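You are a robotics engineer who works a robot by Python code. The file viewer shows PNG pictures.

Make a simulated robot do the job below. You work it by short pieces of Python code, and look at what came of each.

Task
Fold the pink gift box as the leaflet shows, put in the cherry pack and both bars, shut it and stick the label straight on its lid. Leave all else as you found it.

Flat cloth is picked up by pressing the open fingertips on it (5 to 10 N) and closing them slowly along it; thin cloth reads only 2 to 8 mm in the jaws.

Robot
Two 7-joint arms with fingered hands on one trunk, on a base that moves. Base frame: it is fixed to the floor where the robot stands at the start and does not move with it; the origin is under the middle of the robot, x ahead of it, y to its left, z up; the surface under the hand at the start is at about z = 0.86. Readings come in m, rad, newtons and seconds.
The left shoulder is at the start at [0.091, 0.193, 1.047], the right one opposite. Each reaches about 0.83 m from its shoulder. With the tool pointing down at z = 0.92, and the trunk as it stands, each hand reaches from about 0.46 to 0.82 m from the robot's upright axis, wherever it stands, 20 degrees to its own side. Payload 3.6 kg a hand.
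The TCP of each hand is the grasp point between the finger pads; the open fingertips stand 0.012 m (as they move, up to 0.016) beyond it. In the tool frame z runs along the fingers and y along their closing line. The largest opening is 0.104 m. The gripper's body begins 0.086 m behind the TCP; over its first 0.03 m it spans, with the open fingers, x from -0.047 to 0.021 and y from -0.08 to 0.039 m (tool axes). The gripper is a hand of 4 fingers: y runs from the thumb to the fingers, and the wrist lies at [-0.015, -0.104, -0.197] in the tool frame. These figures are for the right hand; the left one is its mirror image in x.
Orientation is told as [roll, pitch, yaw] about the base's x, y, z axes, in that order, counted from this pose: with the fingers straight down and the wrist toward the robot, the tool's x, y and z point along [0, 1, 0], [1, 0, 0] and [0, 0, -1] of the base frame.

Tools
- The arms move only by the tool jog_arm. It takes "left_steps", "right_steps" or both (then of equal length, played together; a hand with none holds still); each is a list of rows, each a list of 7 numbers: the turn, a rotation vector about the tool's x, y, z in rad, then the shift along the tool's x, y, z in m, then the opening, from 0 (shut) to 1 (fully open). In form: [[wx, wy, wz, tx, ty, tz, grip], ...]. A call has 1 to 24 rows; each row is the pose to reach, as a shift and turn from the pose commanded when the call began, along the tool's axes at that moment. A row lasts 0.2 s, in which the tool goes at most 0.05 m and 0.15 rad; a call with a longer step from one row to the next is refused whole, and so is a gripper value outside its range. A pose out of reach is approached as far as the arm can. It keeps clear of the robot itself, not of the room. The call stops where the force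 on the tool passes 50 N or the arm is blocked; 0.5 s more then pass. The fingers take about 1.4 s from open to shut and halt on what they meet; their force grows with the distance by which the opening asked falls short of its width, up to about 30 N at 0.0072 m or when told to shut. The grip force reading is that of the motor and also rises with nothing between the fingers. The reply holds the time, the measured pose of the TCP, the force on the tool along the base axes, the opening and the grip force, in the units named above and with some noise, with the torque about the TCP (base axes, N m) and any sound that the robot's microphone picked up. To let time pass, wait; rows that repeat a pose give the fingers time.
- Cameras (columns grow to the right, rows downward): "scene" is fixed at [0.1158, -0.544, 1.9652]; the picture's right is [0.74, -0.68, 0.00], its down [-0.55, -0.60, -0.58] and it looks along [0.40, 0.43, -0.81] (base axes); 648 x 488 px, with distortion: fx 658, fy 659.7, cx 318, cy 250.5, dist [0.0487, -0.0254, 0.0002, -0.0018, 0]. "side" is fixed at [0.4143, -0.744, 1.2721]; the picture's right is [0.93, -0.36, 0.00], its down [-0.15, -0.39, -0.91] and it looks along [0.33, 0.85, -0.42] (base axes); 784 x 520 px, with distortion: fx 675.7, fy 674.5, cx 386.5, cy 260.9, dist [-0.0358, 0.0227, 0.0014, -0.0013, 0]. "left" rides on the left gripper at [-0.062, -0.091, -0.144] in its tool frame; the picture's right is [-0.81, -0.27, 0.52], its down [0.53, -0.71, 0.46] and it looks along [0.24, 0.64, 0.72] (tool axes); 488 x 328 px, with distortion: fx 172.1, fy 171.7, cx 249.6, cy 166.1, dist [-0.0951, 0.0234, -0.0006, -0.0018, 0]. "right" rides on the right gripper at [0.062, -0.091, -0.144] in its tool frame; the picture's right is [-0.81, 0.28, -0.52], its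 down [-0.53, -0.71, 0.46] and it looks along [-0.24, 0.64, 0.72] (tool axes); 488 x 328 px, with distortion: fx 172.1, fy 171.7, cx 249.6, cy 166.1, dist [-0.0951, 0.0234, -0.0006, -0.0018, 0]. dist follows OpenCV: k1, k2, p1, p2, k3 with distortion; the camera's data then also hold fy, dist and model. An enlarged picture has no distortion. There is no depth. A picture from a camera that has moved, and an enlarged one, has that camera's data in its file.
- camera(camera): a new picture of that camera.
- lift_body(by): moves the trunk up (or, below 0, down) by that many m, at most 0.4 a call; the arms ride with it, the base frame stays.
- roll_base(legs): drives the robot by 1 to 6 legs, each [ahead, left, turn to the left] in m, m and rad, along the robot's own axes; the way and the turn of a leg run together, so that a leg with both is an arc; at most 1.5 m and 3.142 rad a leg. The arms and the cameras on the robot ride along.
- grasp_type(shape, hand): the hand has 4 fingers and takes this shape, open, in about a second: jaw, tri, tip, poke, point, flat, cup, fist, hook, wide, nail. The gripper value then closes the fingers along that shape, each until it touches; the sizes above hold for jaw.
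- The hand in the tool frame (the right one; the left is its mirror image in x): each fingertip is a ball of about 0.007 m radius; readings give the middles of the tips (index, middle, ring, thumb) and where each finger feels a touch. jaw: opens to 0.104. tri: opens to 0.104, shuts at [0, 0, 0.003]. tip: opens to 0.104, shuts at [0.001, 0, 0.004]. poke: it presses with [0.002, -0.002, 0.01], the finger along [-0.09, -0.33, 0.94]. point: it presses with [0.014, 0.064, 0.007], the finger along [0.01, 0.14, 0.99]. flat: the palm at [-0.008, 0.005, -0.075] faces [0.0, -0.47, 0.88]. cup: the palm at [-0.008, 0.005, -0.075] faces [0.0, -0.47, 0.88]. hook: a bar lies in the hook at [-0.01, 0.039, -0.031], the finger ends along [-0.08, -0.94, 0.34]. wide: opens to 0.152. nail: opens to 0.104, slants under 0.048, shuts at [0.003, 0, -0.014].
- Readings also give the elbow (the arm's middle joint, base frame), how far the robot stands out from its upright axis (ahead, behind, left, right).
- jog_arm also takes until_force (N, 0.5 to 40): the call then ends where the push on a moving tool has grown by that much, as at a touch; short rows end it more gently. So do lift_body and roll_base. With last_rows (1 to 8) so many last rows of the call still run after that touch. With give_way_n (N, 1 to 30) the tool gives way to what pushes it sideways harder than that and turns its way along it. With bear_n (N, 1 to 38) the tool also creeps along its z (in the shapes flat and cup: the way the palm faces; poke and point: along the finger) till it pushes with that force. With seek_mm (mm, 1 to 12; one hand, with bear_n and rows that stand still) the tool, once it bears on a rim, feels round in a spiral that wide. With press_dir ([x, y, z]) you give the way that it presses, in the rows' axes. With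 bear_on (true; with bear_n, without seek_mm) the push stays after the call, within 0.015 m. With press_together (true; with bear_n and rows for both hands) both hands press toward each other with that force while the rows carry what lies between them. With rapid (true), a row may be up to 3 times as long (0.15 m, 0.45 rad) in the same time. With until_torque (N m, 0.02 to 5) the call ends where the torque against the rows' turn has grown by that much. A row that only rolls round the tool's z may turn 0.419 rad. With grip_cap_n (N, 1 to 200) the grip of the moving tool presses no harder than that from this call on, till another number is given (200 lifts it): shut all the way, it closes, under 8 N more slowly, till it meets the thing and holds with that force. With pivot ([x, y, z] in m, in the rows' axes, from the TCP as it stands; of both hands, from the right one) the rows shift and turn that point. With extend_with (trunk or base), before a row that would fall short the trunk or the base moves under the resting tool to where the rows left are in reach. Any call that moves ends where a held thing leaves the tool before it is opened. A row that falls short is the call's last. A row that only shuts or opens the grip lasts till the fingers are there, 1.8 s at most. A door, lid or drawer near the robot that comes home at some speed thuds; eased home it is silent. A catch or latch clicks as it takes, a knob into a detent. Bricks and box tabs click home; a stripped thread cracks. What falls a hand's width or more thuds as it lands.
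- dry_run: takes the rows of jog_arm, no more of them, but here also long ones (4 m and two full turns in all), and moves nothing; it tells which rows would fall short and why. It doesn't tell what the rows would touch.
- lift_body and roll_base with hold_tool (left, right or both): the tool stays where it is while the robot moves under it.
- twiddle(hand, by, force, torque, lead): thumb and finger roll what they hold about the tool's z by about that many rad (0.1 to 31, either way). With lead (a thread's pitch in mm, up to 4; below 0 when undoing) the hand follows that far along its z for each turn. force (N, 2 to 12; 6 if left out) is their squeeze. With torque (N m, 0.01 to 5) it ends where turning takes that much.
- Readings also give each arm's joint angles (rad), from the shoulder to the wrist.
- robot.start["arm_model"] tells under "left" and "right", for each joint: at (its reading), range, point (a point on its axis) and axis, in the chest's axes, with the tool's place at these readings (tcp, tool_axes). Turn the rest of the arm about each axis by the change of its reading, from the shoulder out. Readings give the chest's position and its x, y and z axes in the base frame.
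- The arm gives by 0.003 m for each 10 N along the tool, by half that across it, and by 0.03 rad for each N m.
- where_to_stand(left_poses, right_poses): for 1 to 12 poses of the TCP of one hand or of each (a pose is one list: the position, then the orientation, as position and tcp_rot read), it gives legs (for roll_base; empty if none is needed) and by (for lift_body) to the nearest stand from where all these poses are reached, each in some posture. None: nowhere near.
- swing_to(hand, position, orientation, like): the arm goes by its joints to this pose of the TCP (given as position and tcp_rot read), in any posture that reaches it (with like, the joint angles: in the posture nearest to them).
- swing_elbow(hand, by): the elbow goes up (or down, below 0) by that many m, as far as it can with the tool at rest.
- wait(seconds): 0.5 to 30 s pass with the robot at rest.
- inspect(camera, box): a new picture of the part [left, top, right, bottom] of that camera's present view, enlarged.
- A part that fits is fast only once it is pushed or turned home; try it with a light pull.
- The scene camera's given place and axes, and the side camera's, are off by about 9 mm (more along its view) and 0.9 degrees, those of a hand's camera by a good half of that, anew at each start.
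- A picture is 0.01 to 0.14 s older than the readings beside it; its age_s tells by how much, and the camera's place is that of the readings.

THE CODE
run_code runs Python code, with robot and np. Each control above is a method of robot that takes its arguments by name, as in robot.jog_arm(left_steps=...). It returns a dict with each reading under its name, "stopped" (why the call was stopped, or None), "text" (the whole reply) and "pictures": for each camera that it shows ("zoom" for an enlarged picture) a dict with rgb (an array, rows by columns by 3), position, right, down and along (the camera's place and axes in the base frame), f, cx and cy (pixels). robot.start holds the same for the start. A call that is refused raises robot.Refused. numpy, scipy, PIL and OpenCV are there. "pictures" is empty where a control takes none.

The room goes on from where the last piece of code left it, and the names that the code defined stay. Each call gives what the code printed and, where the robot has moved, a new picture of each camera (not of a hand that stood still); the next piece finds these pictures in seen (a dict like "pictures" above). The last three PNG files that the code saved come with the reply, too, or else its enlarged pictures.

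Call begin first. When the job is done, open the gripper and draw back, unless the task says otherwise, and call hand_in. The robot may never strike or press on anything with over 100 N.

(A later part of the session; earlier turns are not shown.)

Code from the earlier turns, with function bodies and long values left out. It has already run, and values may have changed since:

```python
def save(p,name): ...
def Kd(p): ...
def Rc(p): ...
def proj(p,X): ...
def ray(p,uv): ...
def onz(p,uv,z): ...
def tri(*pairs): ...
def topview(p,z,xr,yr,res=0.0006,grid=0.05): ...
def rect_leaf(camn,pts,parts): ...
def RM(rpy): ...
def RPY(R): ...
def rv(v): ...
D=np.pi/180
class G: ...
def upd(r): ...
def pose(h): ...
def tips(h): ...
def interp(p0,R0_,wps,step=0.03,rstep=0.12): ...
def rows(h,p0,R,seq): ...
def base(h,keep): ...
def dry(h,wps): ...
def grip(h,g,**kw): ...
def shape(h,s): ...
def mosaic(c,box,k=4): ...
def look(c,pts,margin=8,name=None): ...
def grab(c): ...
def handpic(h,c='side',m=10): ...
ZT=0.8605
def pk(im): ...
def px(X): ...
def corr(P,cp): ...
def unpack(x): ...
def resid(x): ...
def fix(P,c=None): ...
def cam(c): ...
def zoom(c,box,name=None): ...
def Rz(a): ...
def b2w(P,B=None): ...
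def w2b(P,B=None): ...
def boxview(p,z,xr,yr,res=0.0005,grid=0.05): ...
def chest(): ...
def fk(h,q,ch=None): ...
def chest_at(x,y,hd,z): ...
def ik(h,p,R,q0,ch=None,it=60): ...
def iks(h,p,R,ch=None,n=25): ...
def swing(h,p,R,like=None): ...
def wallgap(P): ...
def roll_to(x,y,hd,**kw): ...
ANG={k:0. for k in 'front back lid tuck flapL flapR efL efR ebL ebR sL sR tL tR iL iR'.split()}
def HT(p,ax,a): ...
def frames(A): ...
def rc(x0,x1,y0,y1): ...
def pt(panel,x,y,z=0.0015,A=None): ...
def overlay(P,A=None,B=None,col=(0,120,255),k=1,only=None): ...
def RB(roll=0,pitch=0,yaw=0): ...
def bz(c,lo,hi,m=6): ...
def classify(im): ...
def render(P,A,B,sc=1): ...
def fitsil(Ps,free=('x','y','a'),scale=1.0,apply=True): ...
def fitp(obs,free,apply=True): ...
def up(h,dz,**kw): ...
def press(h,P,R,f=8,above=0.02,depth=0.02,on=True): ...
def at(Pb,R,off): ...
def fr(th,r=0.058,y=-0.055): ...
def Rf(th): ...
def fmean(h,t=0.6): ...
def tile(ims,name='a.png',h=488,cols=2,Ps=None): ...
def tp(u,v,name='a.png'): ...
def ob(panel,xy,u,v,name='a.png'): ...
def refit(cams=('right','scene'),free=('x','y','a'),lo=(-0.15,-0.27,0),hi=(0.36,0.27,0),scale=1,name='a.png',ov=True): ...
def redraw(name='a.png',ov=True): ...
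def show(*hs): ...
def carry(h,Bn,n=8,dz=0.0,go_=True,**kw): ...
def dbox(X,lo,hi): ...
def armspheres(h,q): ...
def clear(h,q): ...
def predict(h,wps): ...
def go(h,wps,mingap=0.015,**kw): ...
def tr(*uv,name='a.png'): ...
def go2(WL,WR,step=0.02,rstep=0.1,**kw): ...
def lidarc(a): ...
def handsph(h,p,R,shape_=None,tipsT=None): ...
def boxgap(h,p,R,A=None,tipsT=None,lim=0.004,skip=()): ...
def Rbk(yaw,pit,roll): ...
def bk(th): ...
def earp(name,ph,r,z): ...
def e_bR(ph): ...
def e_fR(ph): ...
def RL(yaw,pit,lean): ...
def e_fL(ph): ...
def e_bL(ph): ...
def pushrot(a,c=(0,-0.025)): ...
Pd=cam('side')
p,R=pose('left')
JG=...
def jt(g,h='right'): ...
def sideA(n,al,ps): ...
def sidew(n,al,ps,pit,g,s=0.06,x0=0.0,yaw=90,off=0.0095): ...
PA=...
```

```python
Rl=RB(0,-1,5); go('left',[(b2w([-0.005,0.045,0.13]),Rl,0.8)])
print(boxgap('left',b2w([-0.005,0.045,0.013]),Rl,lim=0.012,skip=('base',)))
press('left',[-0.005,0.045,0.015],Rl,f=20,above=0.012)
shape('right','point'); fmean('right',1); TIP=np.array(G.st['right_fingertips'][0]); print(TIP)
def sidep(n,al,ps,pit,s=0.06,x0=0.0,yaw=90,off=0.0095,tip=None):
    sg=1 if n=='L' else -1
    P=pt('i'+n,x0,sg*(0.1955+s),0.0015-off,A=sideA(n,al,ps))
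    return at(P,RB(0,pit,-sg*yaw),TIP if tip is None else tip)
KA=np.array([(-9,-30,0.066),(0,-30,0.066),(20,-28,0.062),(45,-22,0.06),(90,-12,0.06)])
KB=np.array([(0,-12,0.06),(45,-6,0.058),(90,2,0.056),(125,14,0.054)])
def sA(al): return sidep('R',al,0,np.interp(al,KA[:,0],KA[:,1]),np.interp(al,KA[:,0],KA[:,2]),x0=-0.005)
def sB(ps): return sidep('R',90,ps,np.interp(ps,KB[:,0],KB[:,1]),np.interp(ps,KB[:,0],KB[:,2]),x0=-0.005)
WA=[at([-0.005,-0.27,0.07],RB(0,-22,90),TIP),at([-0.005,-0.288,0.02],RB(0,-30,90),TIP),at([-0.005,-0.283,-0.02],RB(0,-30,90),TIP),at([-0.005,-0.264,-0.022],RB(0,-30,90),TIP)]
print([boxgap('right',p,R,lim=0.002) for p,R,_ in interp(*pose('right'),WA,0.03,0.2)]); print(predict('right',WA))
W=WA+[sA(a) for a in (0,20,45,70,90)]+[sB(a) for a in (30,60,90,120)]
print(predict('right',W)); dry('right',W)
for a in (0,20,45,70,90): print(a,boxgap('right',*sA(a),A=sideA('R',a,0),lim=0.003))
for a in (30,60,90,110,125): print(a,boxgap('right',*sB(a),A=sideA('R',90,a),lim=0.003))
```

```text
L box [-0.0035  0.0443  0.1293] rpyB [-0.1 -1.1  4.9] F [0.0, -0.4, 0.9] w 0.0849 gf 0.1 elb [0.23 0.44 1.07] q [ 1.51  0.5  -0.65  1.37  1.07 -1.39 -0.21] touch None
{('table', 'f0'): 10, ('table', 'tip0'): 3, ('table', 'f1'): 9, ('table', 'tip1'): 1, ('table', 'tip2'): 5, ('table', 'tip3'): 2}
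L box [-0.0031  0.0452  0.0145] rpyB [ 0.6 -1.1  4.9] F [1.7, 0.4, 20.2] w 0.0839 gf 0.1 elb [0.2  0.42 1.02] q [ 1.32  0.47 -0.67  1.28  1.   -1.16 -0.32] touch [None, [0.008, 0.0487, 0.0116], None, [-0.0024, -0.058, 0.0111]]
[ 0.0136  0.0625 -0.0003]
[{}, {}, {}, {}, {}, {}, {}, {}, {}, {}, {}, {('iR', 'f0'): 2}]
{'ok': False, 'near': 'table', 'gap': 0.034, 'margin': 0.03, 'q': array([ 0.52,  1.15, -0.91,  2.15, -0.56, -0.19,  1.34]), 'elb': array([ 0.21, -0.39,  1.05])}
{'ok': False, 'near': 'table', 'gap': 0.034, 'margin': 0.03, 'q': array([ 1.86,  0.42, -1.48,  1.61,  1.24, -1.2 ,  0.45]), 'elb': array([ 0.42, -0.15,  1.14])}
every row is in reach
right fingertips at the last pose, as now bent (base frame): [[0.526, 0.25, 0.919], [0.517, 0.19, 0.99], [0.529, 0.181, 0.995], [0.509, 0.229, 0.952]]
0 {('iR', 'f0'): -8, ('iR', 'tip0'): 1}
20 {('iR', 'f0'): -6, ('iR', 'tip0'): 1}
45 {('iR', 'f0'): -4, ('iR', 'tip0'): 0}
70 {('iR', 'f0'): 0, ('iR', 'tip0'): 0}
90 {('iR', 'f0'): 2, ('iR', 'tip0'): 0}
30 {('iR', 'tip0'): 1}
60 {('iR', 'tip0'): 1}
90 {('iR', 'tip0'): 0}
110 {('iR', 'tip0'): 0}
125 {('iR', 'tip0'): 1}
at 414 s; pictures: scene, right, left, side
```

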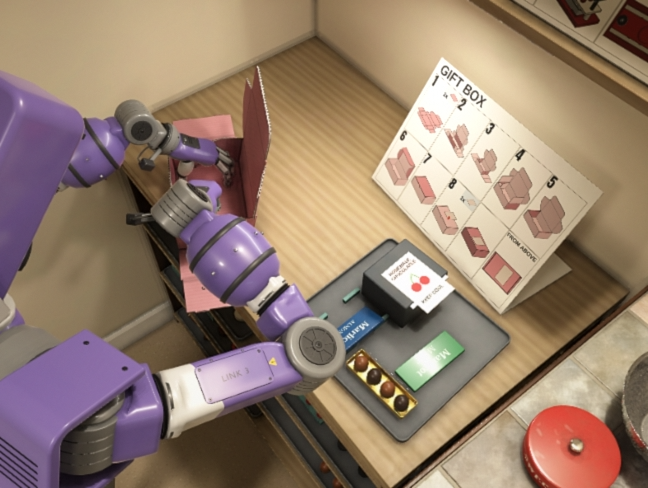

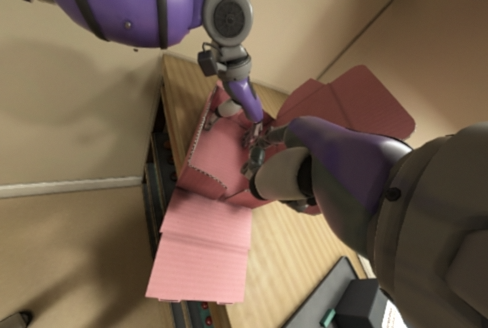

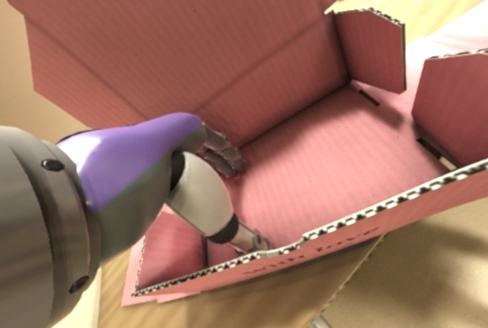

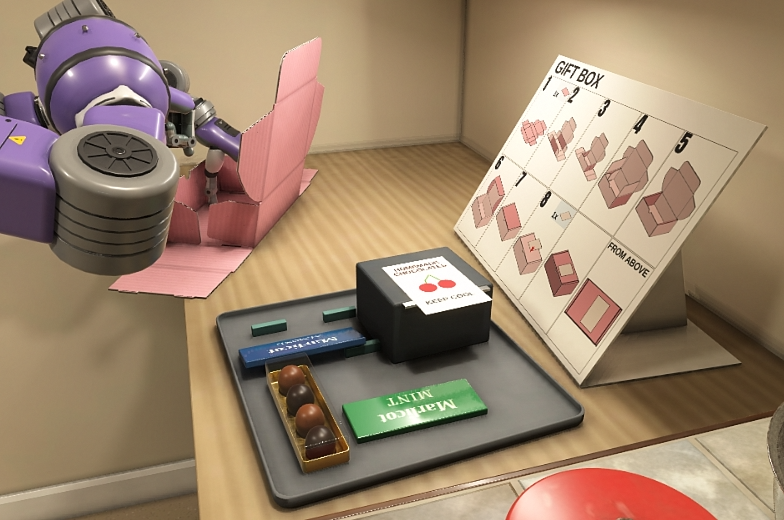

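```python
def sA(al): return sidep('R',al,0,np.interp(al,KA[:,0],KA[:,1]),np.interp(al,KA[:,0],KA[:,2]),x0=-0.013,yaw=np.interp(al,[0,45],[83,90]))
def sB(ps): return sidep('R',90,ps,np.interp(ps,KB[:,0],KB[:,1]),np.interp(ps,KB[:,0],KB[:,2]),x0=np.interp(ps,[0,60],[-0.013,-0.005]))
WA=[at([-0.013,-0.26,0.06],RB(0,-20,86),TIP),at([-0.013,-0.286,0.02],RB(0,-30,83),TIP),at([-0.013,-0.283,-0.018],RB(0,-30,83),TIP),at([-0.013,-0.265,-0.02],RB(0,-30,83),TIP)]
X,r_,nm=handsph('right',*WA[3]); print('edge gap',min((0.445+0.07*x[1]-x[0]-rr) for x,rr in zip(X,r_) if x[2]-rr<ZT))
go('right',WA[:2],step=0.02); go('right',WA[2:],step=0.008)
go('right',[sA(a) for a in (0,5,10,15,20,30,45)],step=0.01,rstep=0.06); print(fmean('right'))
go('right',[sA(a) for a in (55,65,75)],step=0.01,rstep=0.06); print(fmean('right'))
ANG.update(sideA('R',75,0))
refit(('scene','side','right','left'),free=None,lo=(-0.1,-0.2,0),hi=(0.12,0.0,0.16));
```

```text
edge gap 0.028236678910608666
R box [-0.0054 -0.3419 -0.0117] rpyB [ -0.1 -29.7  82.9] F [-0.1, 0.3, 1.4] w 0.0001 gf 0.0 elb [ 0.21 -0.41  1.08] q [ 0.49  1.29 -0.95  2.39 -0.64 -0.47  1.48] touch None
R box [-0.0054 -0.3191 -0.0521] rpyB [ -0.1 -30.4  83. ] F [-0.4, 0.5, 0.0] w 0.0001 gf 0.1 elb [ 0.21 -0.38  1.04] q [ 0.51  1.13 -0.98  2.24 -0.68 -0.42  1.43] touch None
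R box [ 0.0005 -0.2788  0.0701] rpyB [  0.2 -21.7  90. ] F [-0.4, -1.1, -1.8] w 0.0961 gf 0.0 elb [ 0.28 -0.38  1.11] q [ 1.29  1.22 -1.27  2.45  0.45 -0.64  0.81] touch [[0.0112, 0.0695, -0.0052], None, None, None]
[-0.7 -1.8 -0.5]
R box [ 0.0016 -0.2208  0.117 ] rpyB [ -0.2 -15.5  90. ] F [0.0, -0.6, 0.3] w 0.0961 gf 0.0 elb [ 0.35 -0.32  1.11] q [ 1.56  0.97 -1.24  2.34  0.8  -0.94  0.7 ] touch [[0.01, 0.0686, 0.0045], None, None, None]
[-0.5 -0.4 -0.1]
at 428 s; pictures: scene, right, left, side, a.png
```

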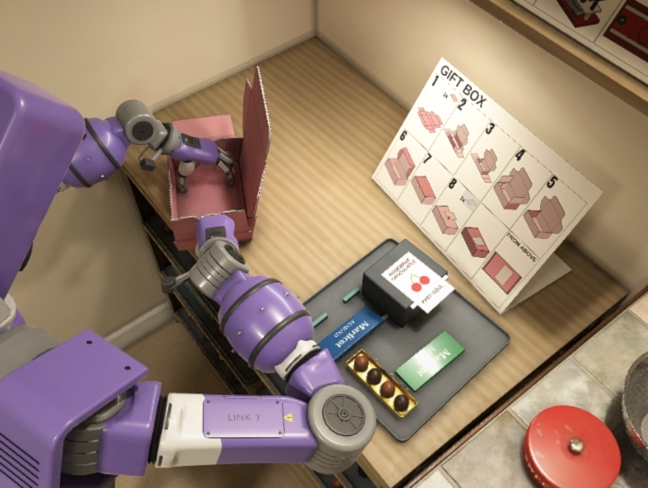

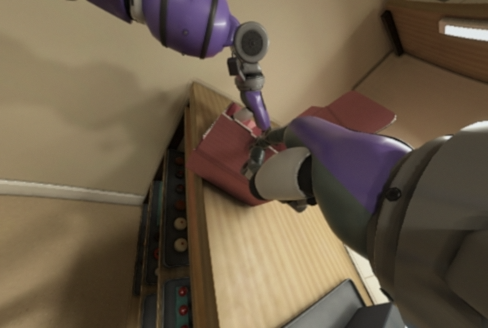

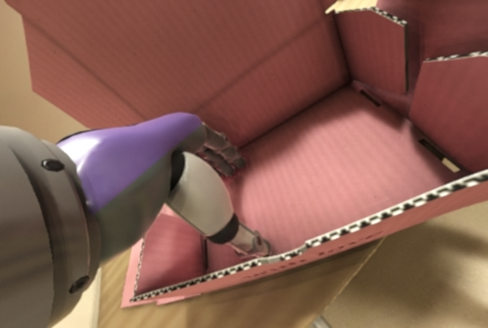

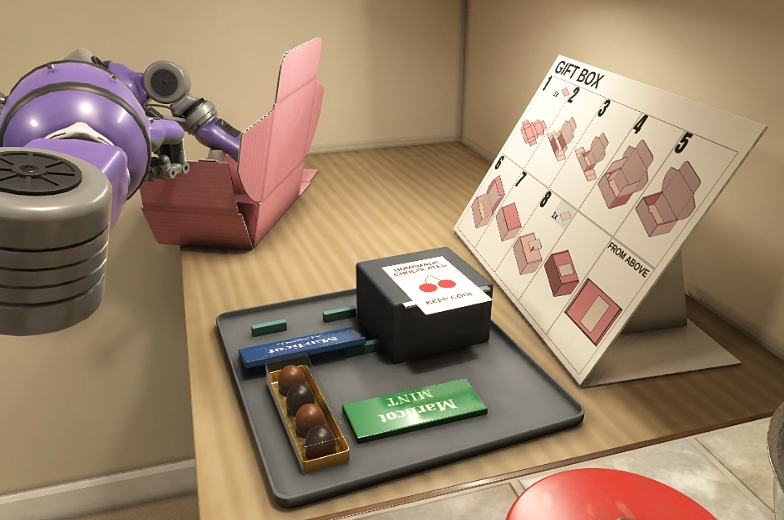

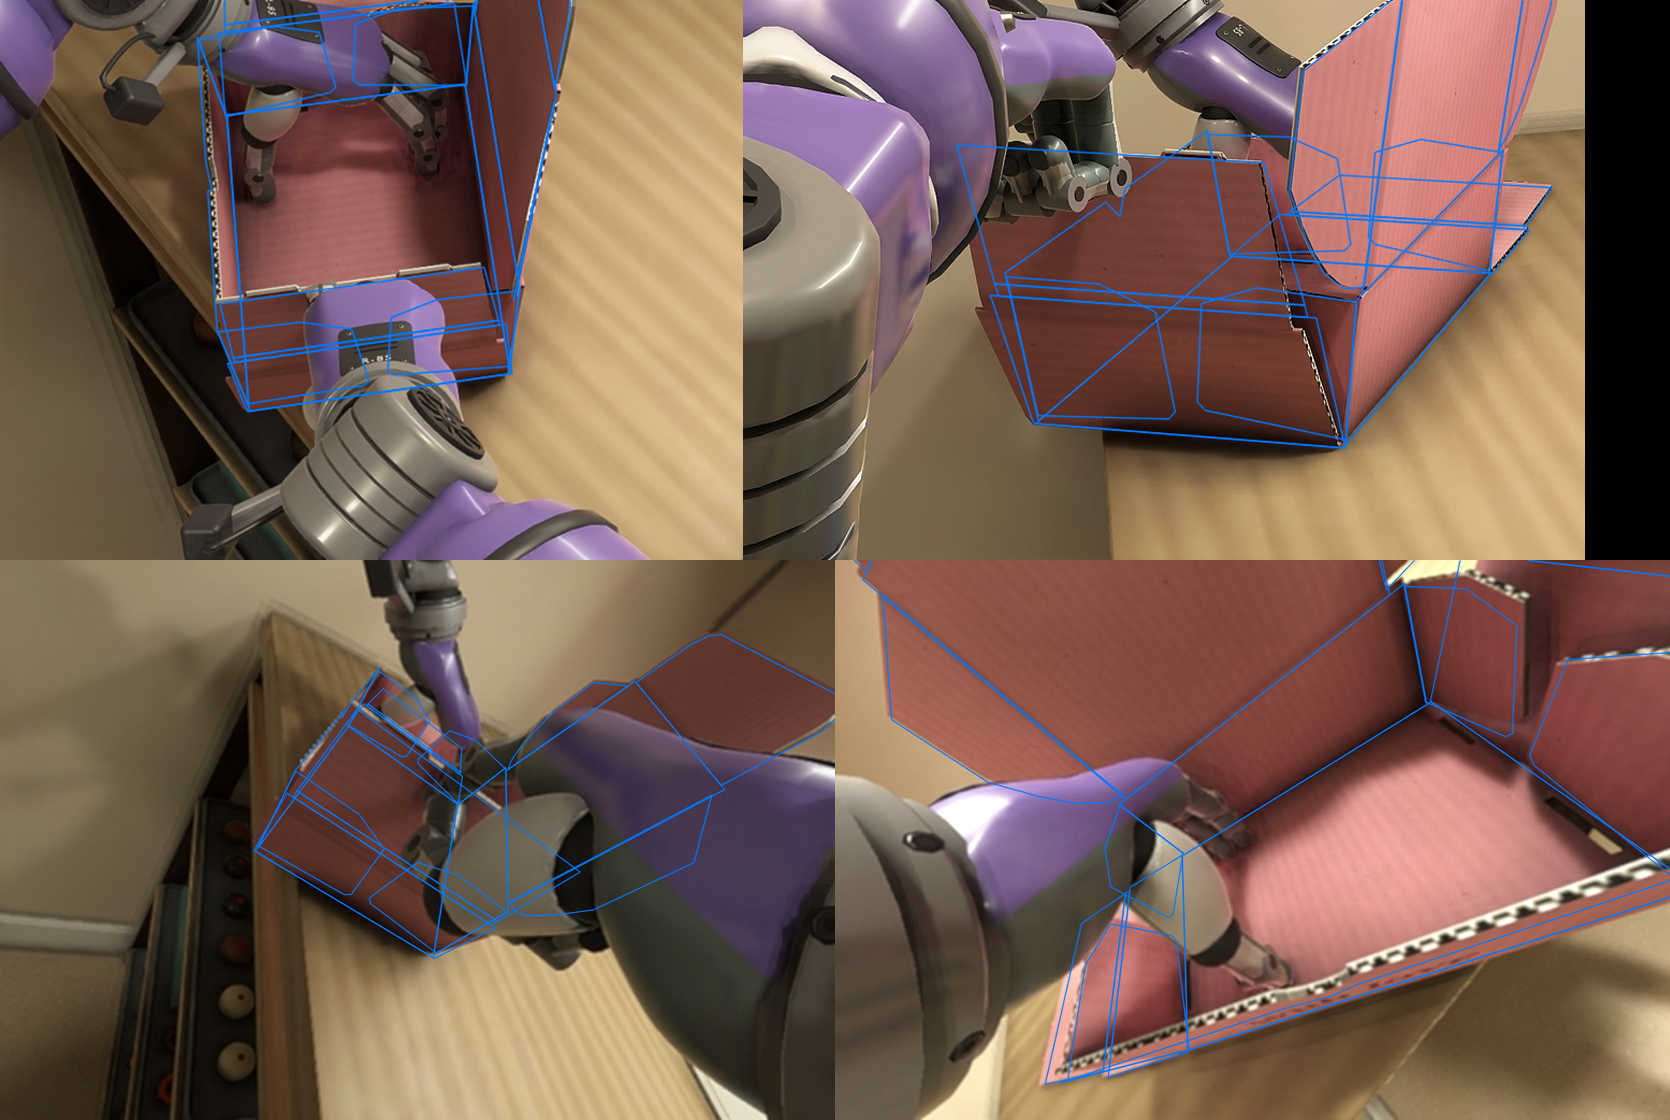

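```python
go('right',[sA(a) for a in (82,90)]+[sB(a) for a in (10,20,30,40)],step=0.008,rstep=0.06); print(fmean('right'))
go('right',[sB(a) for a in (50,60,70,80,90)],step=0.008,rstep=0.06); print(fmean('right'))
ANG.update(sideA('R',90,90))
refit(('scene','side','right','left'),free=None,lo=(-0.1,-0.15,0),hi=(0.1,-0.03,0.1));
```

```text
R box [ 0.0061 -0.1469  0.1262] rpyB [-0.2 -6.6 90.1] F [-1.2, -1.6, 0.8] w 0.096 gf 0.2 elb [ 0.4  -0.23  1.12] q [ 1.72  0.66 -1.27  2.    1.   -1.11  0.58] touch [[0.0107, 0.0688, 0.0046], None, None, None]
[-1.2 -1.6  0.9]
R box [ 0.0076 -0.1168  0.0893] rpyB [ 0.5  1.6 90.1] F [0.5, -0.3, 3.2] w 0.096 gf 0.1 elb [ 0.41 -0.18  1.12] q [ 1.74  0.51 -1.34  1.76  1.08 -1.15  0.49] touch [[0.0133, 0.0654, 0.0061], None, None, None]
[-0.6 -0.6  2.8]
at 435 s; pictures: scene, right, side, a.png
```

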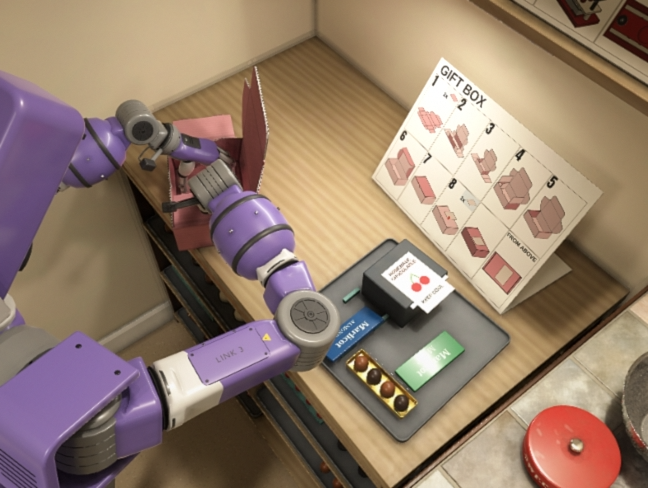

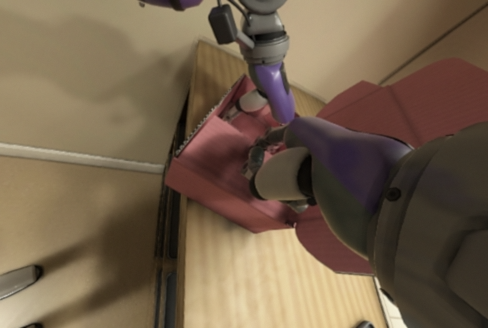

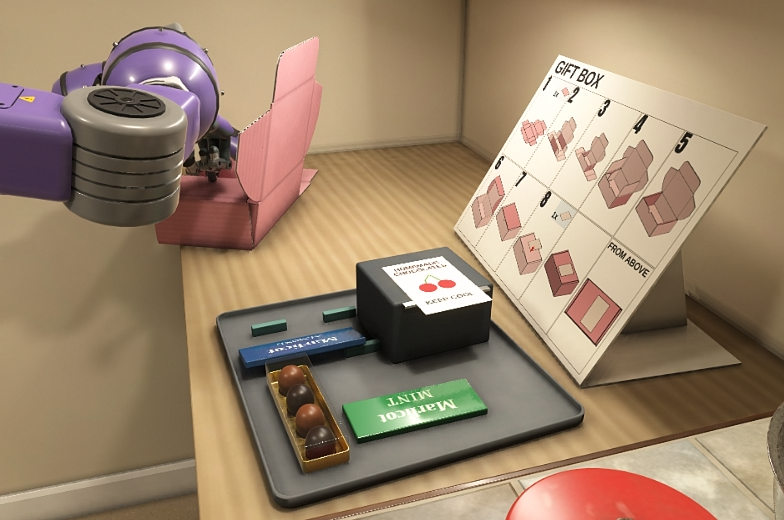

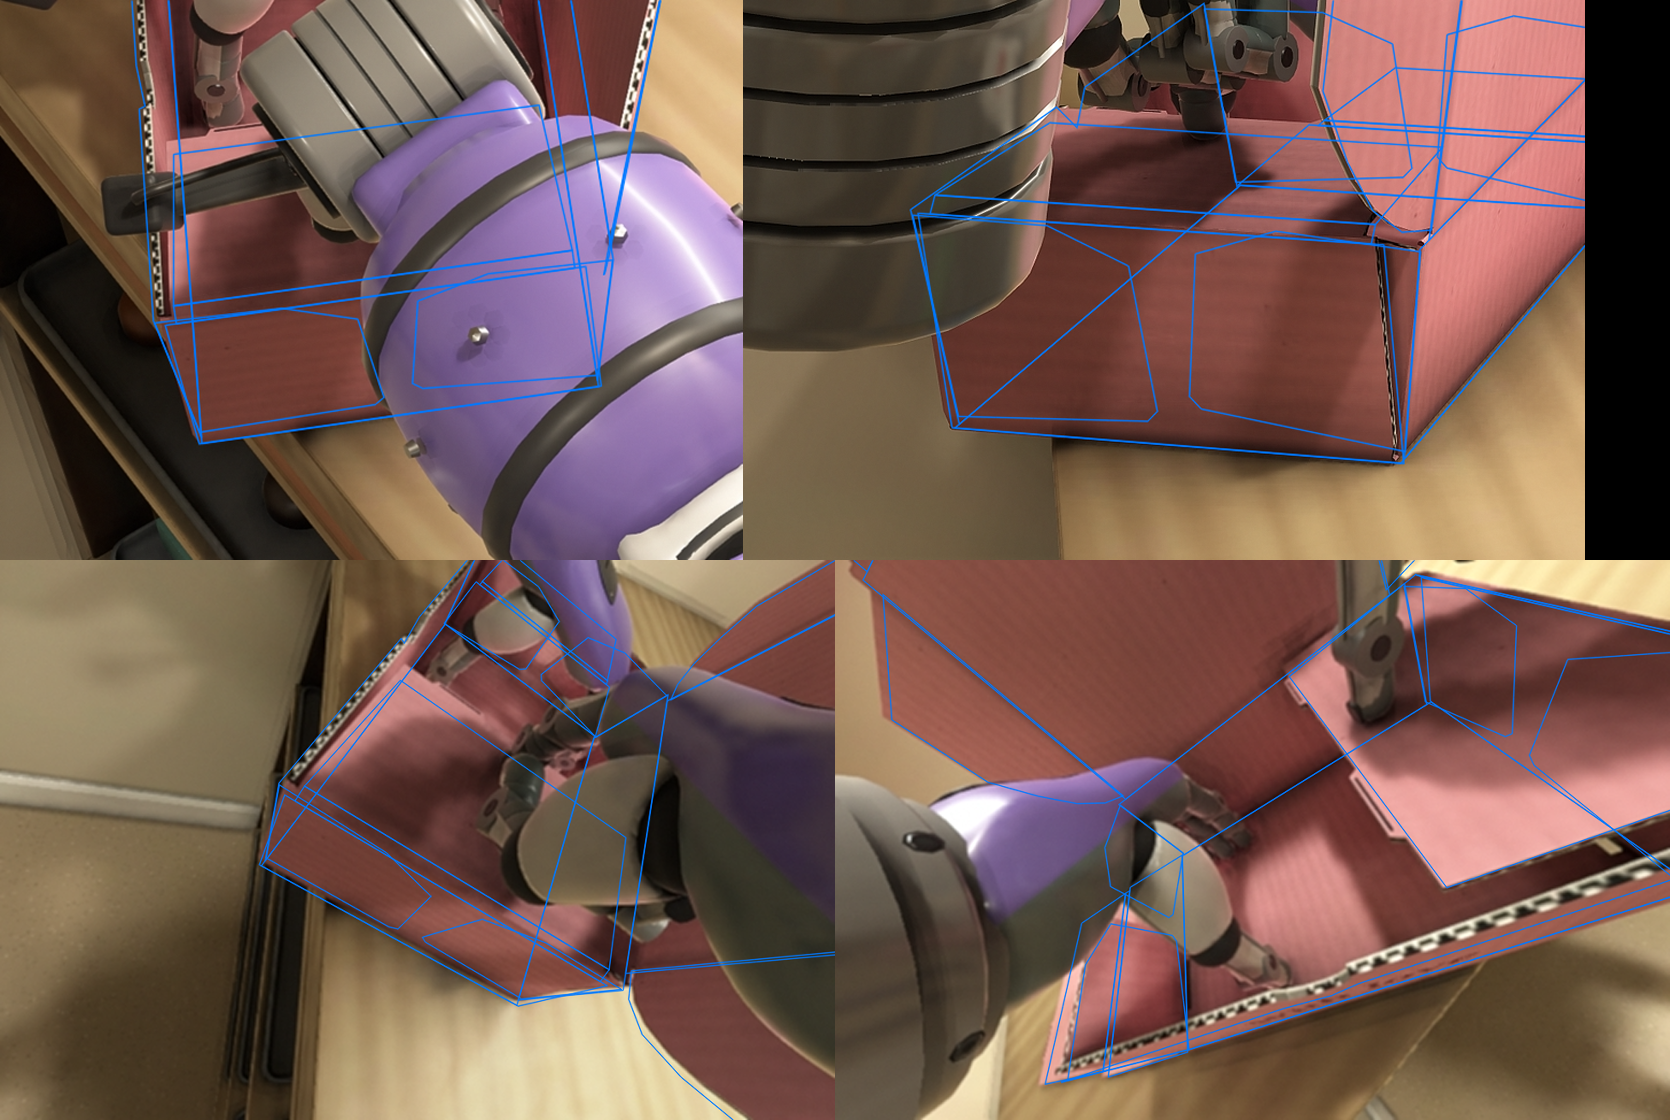

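```python
go('right',[sB(a) for a in (100,108)],step=0.008,rstep=0.06); print(fmean('right'))
go('right',[sB(a) for a in (90,60,30,10)]+[sA(a) for a in (85,72)],step=0.012,rstep=0.08)
p,R=pose('right'); go('right',[(p+Rz(G.B[2])@[0,-0.025,0.02],R)])
shape('right','jaw'); grip('right',0.75); fmean('right',0.8); print(G.st['right_fingertips'])
ANG.update(sideA('R',60,55))
refit(('scene','side','right','left'),free=None,lo=(-0.1,-0.18,0),hi=(0.1,-0.05,0.15));
```

```text
R box [ 0.0079 -0.1163  0.0798] rpyB [ 0.1  7.8 89.4] F [0.1, -0.6, 3.3] w 0.0 gf 0.0 elb [ 0.42 -0.16  1.13] q [ 1.77  0.44 -1.36  1.66  1.13 -1.23  0.46] touch [[0.0137, 0.062, 0.0049], None, None, None]
[-0.4  0.3  3.8]
R box [ 0.0015 -0.2302  0.1135] rpyB [ -0.3 -15.5  90. ] F [0.0, 1.0, -0.5] w 0.0961 gf 0.1 elb [ 0.34 -0.32  1.11] q [ 1.53  1.   -1.24  2.36  0.78 -0.93  0.69] touch None
R box [ 0.0012 -0.254   0.1336] rpyB [ -0.3 -15.6  90.1] F [-0.3, 0.9, -0.6] w 0.0961 gf 0.0 elb [ 0.33 -0.34  1.12] q [ 1.56  1.09 -1.2   2.44  0.86 -0.93  0.69] touch None
[[0.0061, 0.046, 0.0038], [-0.0108, 0.0467, 0.0042], [-0.0272, 0.0465, -0.0003], [0.0002, -0.0468, 0.0035]]
at 443 s; pictures: scene, right, side, a.png
```

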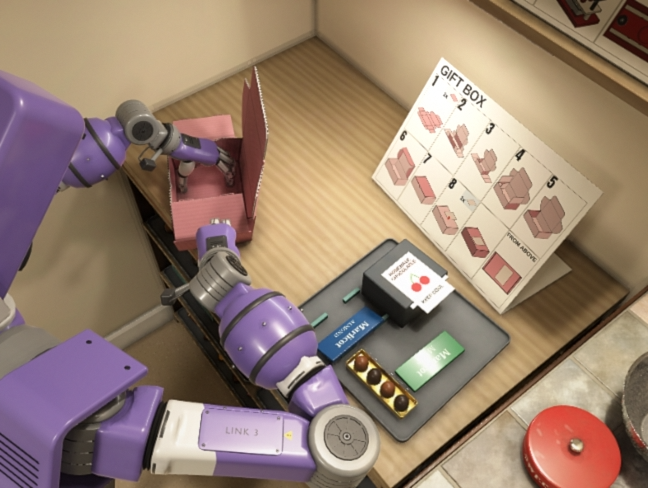

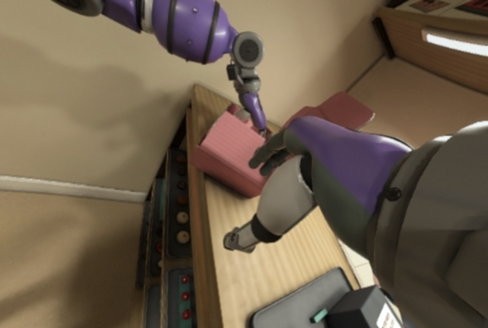

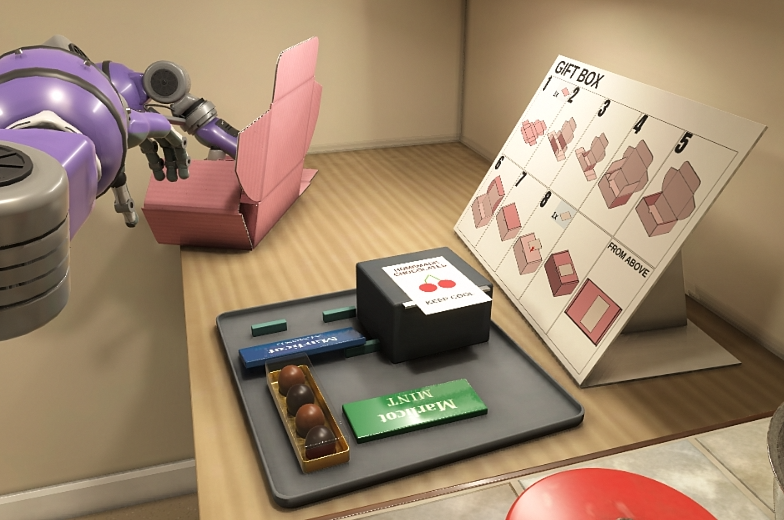

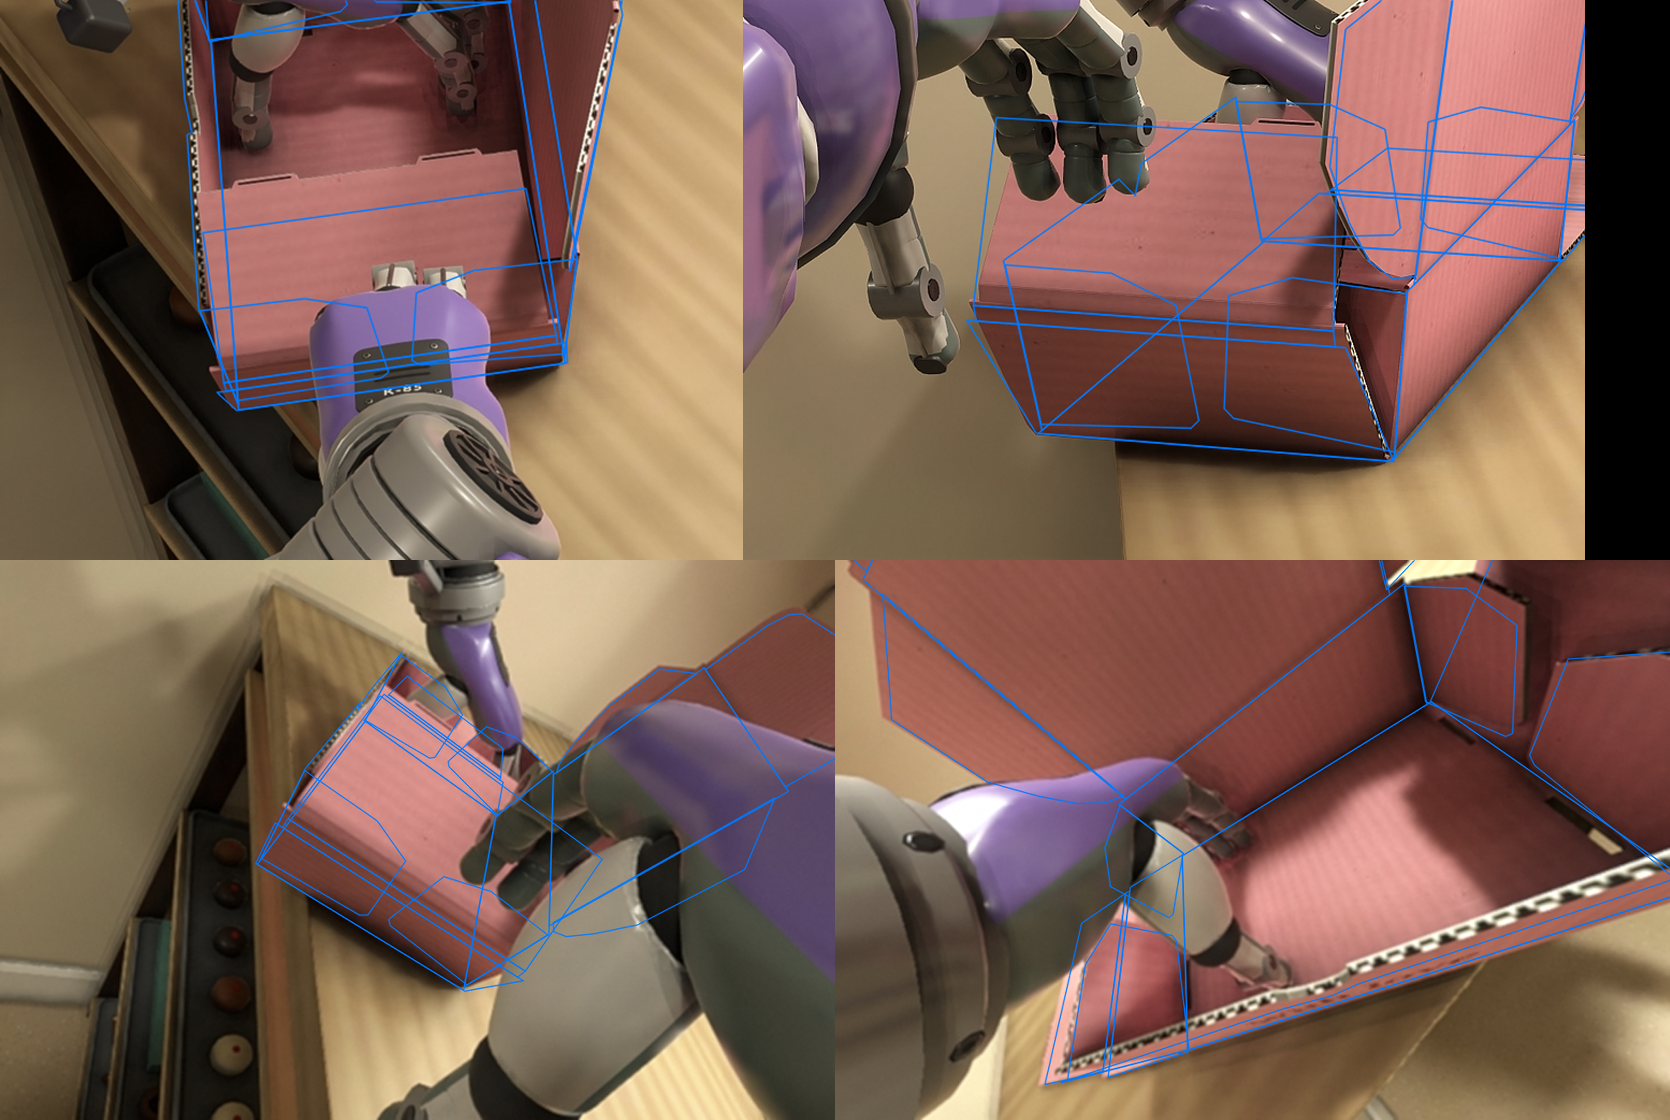

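```python
import inspect as _i
show('left') if False else None
print(G.B, ANG)
```

```text
[ 0.5595  0.2965 -0.5501] {'front': 86, 'back': 81, 'lid': -3, 'tuck': 0.0, 'flapL': 0.0, 'flapR': np.float64(15.472014269500566), 'efL': 86, 'efR': 88, 'ebL': 88, 'ebR': 88, 'sL': 0.0, 'sR': 60, 'tL': 0.0, 'tR': 27.5, 'iL': 0.0, 'iR': 27.5}
at 443 s; pictures: none, as the robot has not moved
```

```python
show()
P1=cam('scene'); P2=cam('side'); 
z1=bz('scene',(-0.1,-0.22,0),(0.12,0.28,0.2)); z2=bz('side',(-0.1,-0.22,0),(0.12,0.28,0.2))
tile([P1,P2],'b.png')
tile([z1,z2,cam('left'),cam('right')],'a.png')
```

```text
L box [-0.0041  0.044   0.0133] rpyB [ 0.6 -0.9  4.9] F [1.4, -0.5, 19.8] w 0.083 gf 1.2 elb [0.21 0.43 1.02] q [ 1.32  0.47 -0.68  1.28  1.   -1.17 -0.32] touch [None, [0.0079, 0.0461, 0.0112], None, [-0.0021, -0.0583, 0.0106]]
R box [ 0.0015 -0.2535  0.1333] rpyB [ -0.3 -15.5  90.1] F [0.3, 0.3, 0.1] w 0.0761 gf 0.0 elb [ 0.33 -0.35  1.12] q [ 1.56  1.09 -1.2   2.44  0.86 -0.94  0.69] touch None
at 443 s; pictures: b.png, a.png
```

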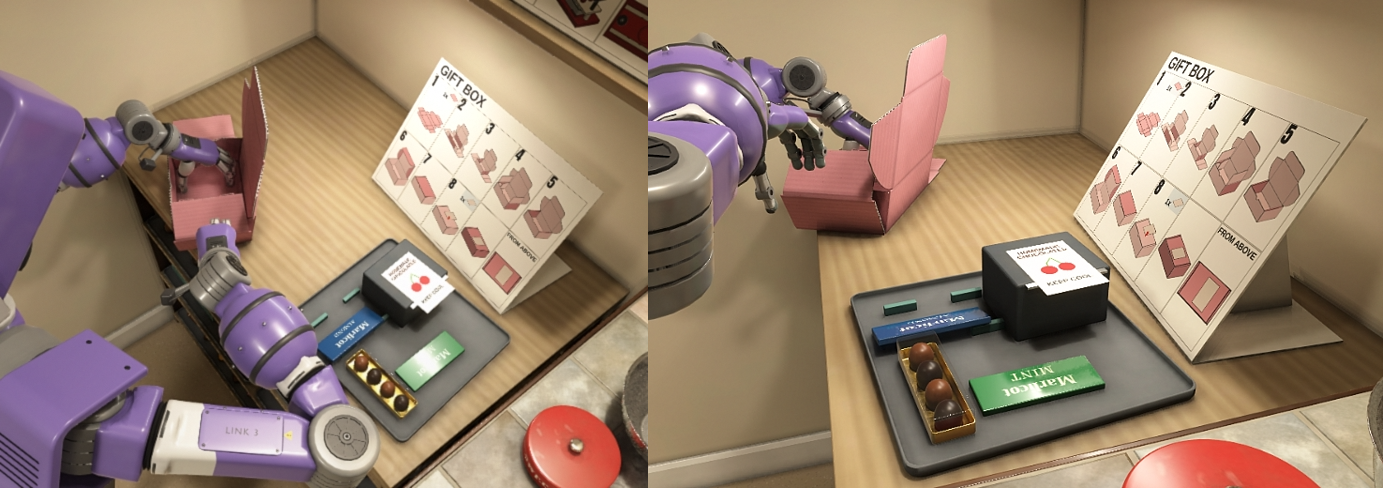

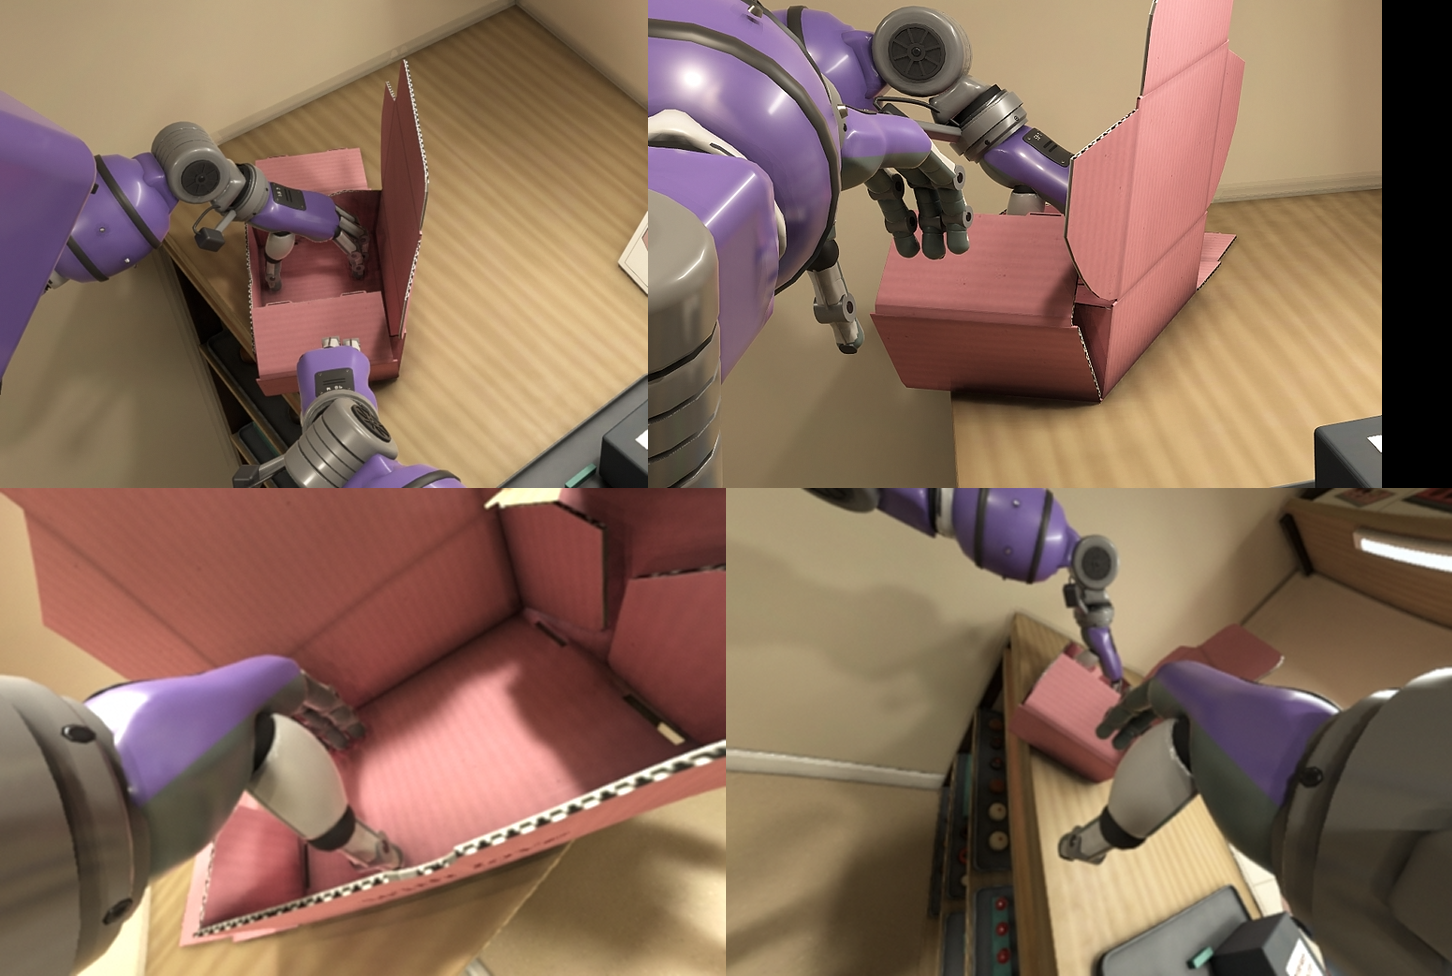

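```python
KW=[(62,55,-18,.75,.057),(75,60,-18,.75,.057),(90,60,-18,.75,.057),(90,90,-15,.75,.056),(90,115,-8,.6,.054),(90,135,-2,.47,.052),(90,158,0,.3,.05),(90,180,0,.1,.048)]
W=[]
for al,ps,pit,g,s in KW:
    p,R,g=sidew('R',al,ps,pit,g,s,x0=-0.003); W.append((p,R,g))
    T=jt(g); X=w2b(p+T@R.T)
    print((al,ps),'tcp',np.round(w2b(p),3),'mid',np.round(X[1],3),'thumb',np.round(X[3],3),boxgap('right',p,R,sideA('R',al,ps),T))
print(predict('right',W))
print(tips('right') if False else np.round(w2b(pose('right')[0]+jt(.75)@pose('right')[1].T),3))
```

```text
(62, 55) tcp [-0.014 -0.178  0.117] mid [-0.003 -0.133  0.128] thumb [-0.014 -0.222  0.1  ] {('iR', 'tip0'): 1, ('iR', 'tip1'): 0, ('iR', 'tip2'): 3}
(75, 60) tcp [-0.014 -0.145  0.115] mid [-0.003 -0.1    0.125] thumb [-0.014 -0.189  0.098] {('iR', 'tip0'): 1, ('iR', 'tip1'): 0, ('iR', 'tip2'): 4}
(90, 60) tcp [-0.014 -0.113  0.106] mid [-0.003 -0.068  0.117] thumb [-0.014 -0.157  0.09 ] {('iR', 'tip0'): 1, ('iR', 'tip1'): 1}
(90, 90) tcp [-0.014 -0.101  0.081] mid [-0.003 -0.055  0.089] thumb [-0.014 -0.146  0.066] {('iR', 'tip0'): 1, ('iR', 'tip1'): 0}
(90, 115) tcp [-0.014 -0.096  0.062] mid [-0.003 -0.058  0.064] thumb [-0.014 -0.134  0.055] {('iR', 'tip0'): 1, ('iR', 'tip1'): 0}
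(90, 135) tcp [-0.014 -0.098  0.05 ] mid [-0.003 -0.067  0.047] thumb [-0.014 -0.13   0.046] {('iR', 'tip0'): 1, ('iR', 'tip1'): 1, ('iR', 'tip2'): 4}
(90, 158) tcp [-0.014 -0.105  0.037] mid [-0.003 -0.082  0.033] thumb [-0.014 -0.128  0.034] {('sR', 'tip3'): 3, ('iR', 'tip0'): 1, ('iR', 'f1'): 3, ('iR', 'tip1'): 1, ('iR', 'tip2'): 3}
(90, 180) tcp [-0.014 -0.112  0.03 ] mid [-0.003 -0.1    0.026] thumb [-0.014 -0.125  0.028] {('efR', 'tip3'): 2, ('sR', 'tip3'): 0, ('iR', 'tip0'): 1, ('iR', 'f1'): 1, ('iR', 'tip1'): 1, ('iR', 'f2'): 3, ('iR', 'tip2'): 2}
{'ok': True, 'near': 'table', 'gap': 0.101, 'margin': 0.13, 'q': array([ 1.62,  0.48, -1.39,  1.76,  0.89, -1.06,  0.56]), 'elb': array([ 0.4 , -0.17,  1.08])}
[[-0.004 -0.208  0.142]
 [ 0.012 -0.208  0.142]
 [ 0.029 -0.208  0.146]
 [ 0.002 -0.298  0.119]]
at 443 s; pictures: none, as the robot has not moved
```

```python
p,R,g=W[0]
go('right',[(p+[0,0,0.025],R,g)],step=0.02)
go('right',W[:3],step=0.008,rstep=0.06)
go('right',W[3:4],step=0.008,rstep=0.06)
show('left')
def views(lo=(-0.1,-0.2,0),hi=(0.12,0.2,0.2),hands=('left','right'),name='a.png'):
    L=[bz('scene',lo,hi),bz('side',lo,hi)]
    for h in hands:
        P=cam(h); P['cam']=h; P['tool']=pose(h); L.append(P)
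    G.Ps=L; tile(L,name,Ps=L); return L
views();
```

```text
R box [-0.0133 -0.177   0.1397] rpyB [ -0.  -18.2  90. ] F [-0.3, -0.5, -0.3] w 0.0761 gf 0.0 elb [ 0.37 -0.28  1.11] q [ 1.6   0.82 -1.23  2.26  0.77 -1.    0.74] touch None
R box [-0.014  -0.1139  0.1086] rpyB [  0.  -18.3  90. ] F [1.2, -0.8, 0.2] w 0.0765 gf 0.0 elb [ 0.39 -0.22  1.09] q [ 1.59  0.64 -1.29  2.03  0.69 -0.93  0.71] touch [None, [-0.0073, 0.0462, 0.0121], None, None]
R box [-0.0151 -0.1009  0.0805] rpyB [  0.1 -14.8  90.2] F [0.8, 0.6, 0.4] w 0.0764 gf 0.0 elb [ 0.39 -0.2   1.08] q [ 1.58  0.57 -1.32  1.93  0.72 -0.92  0.66] touch [None, [-0.0105, 0.0471, 0.0122], None, None]
L box [-0.0042  0.044   0.0132] rpyB [ 0.6 -0.9  4.9] F [1.6, -0.9, 20.9] w 0.0831 gf 0.5 elb [0.21 0.42 1.02] q [ 1.32  0.47 -0.68  1.27  1.   -1.17 -0.32] touch [None, [0.0078, 0.0468, 0.0105], None, [-0.0027, -0.0577, 0.0101]]
at 449 s; pictures: scene, right, side, a.png
```

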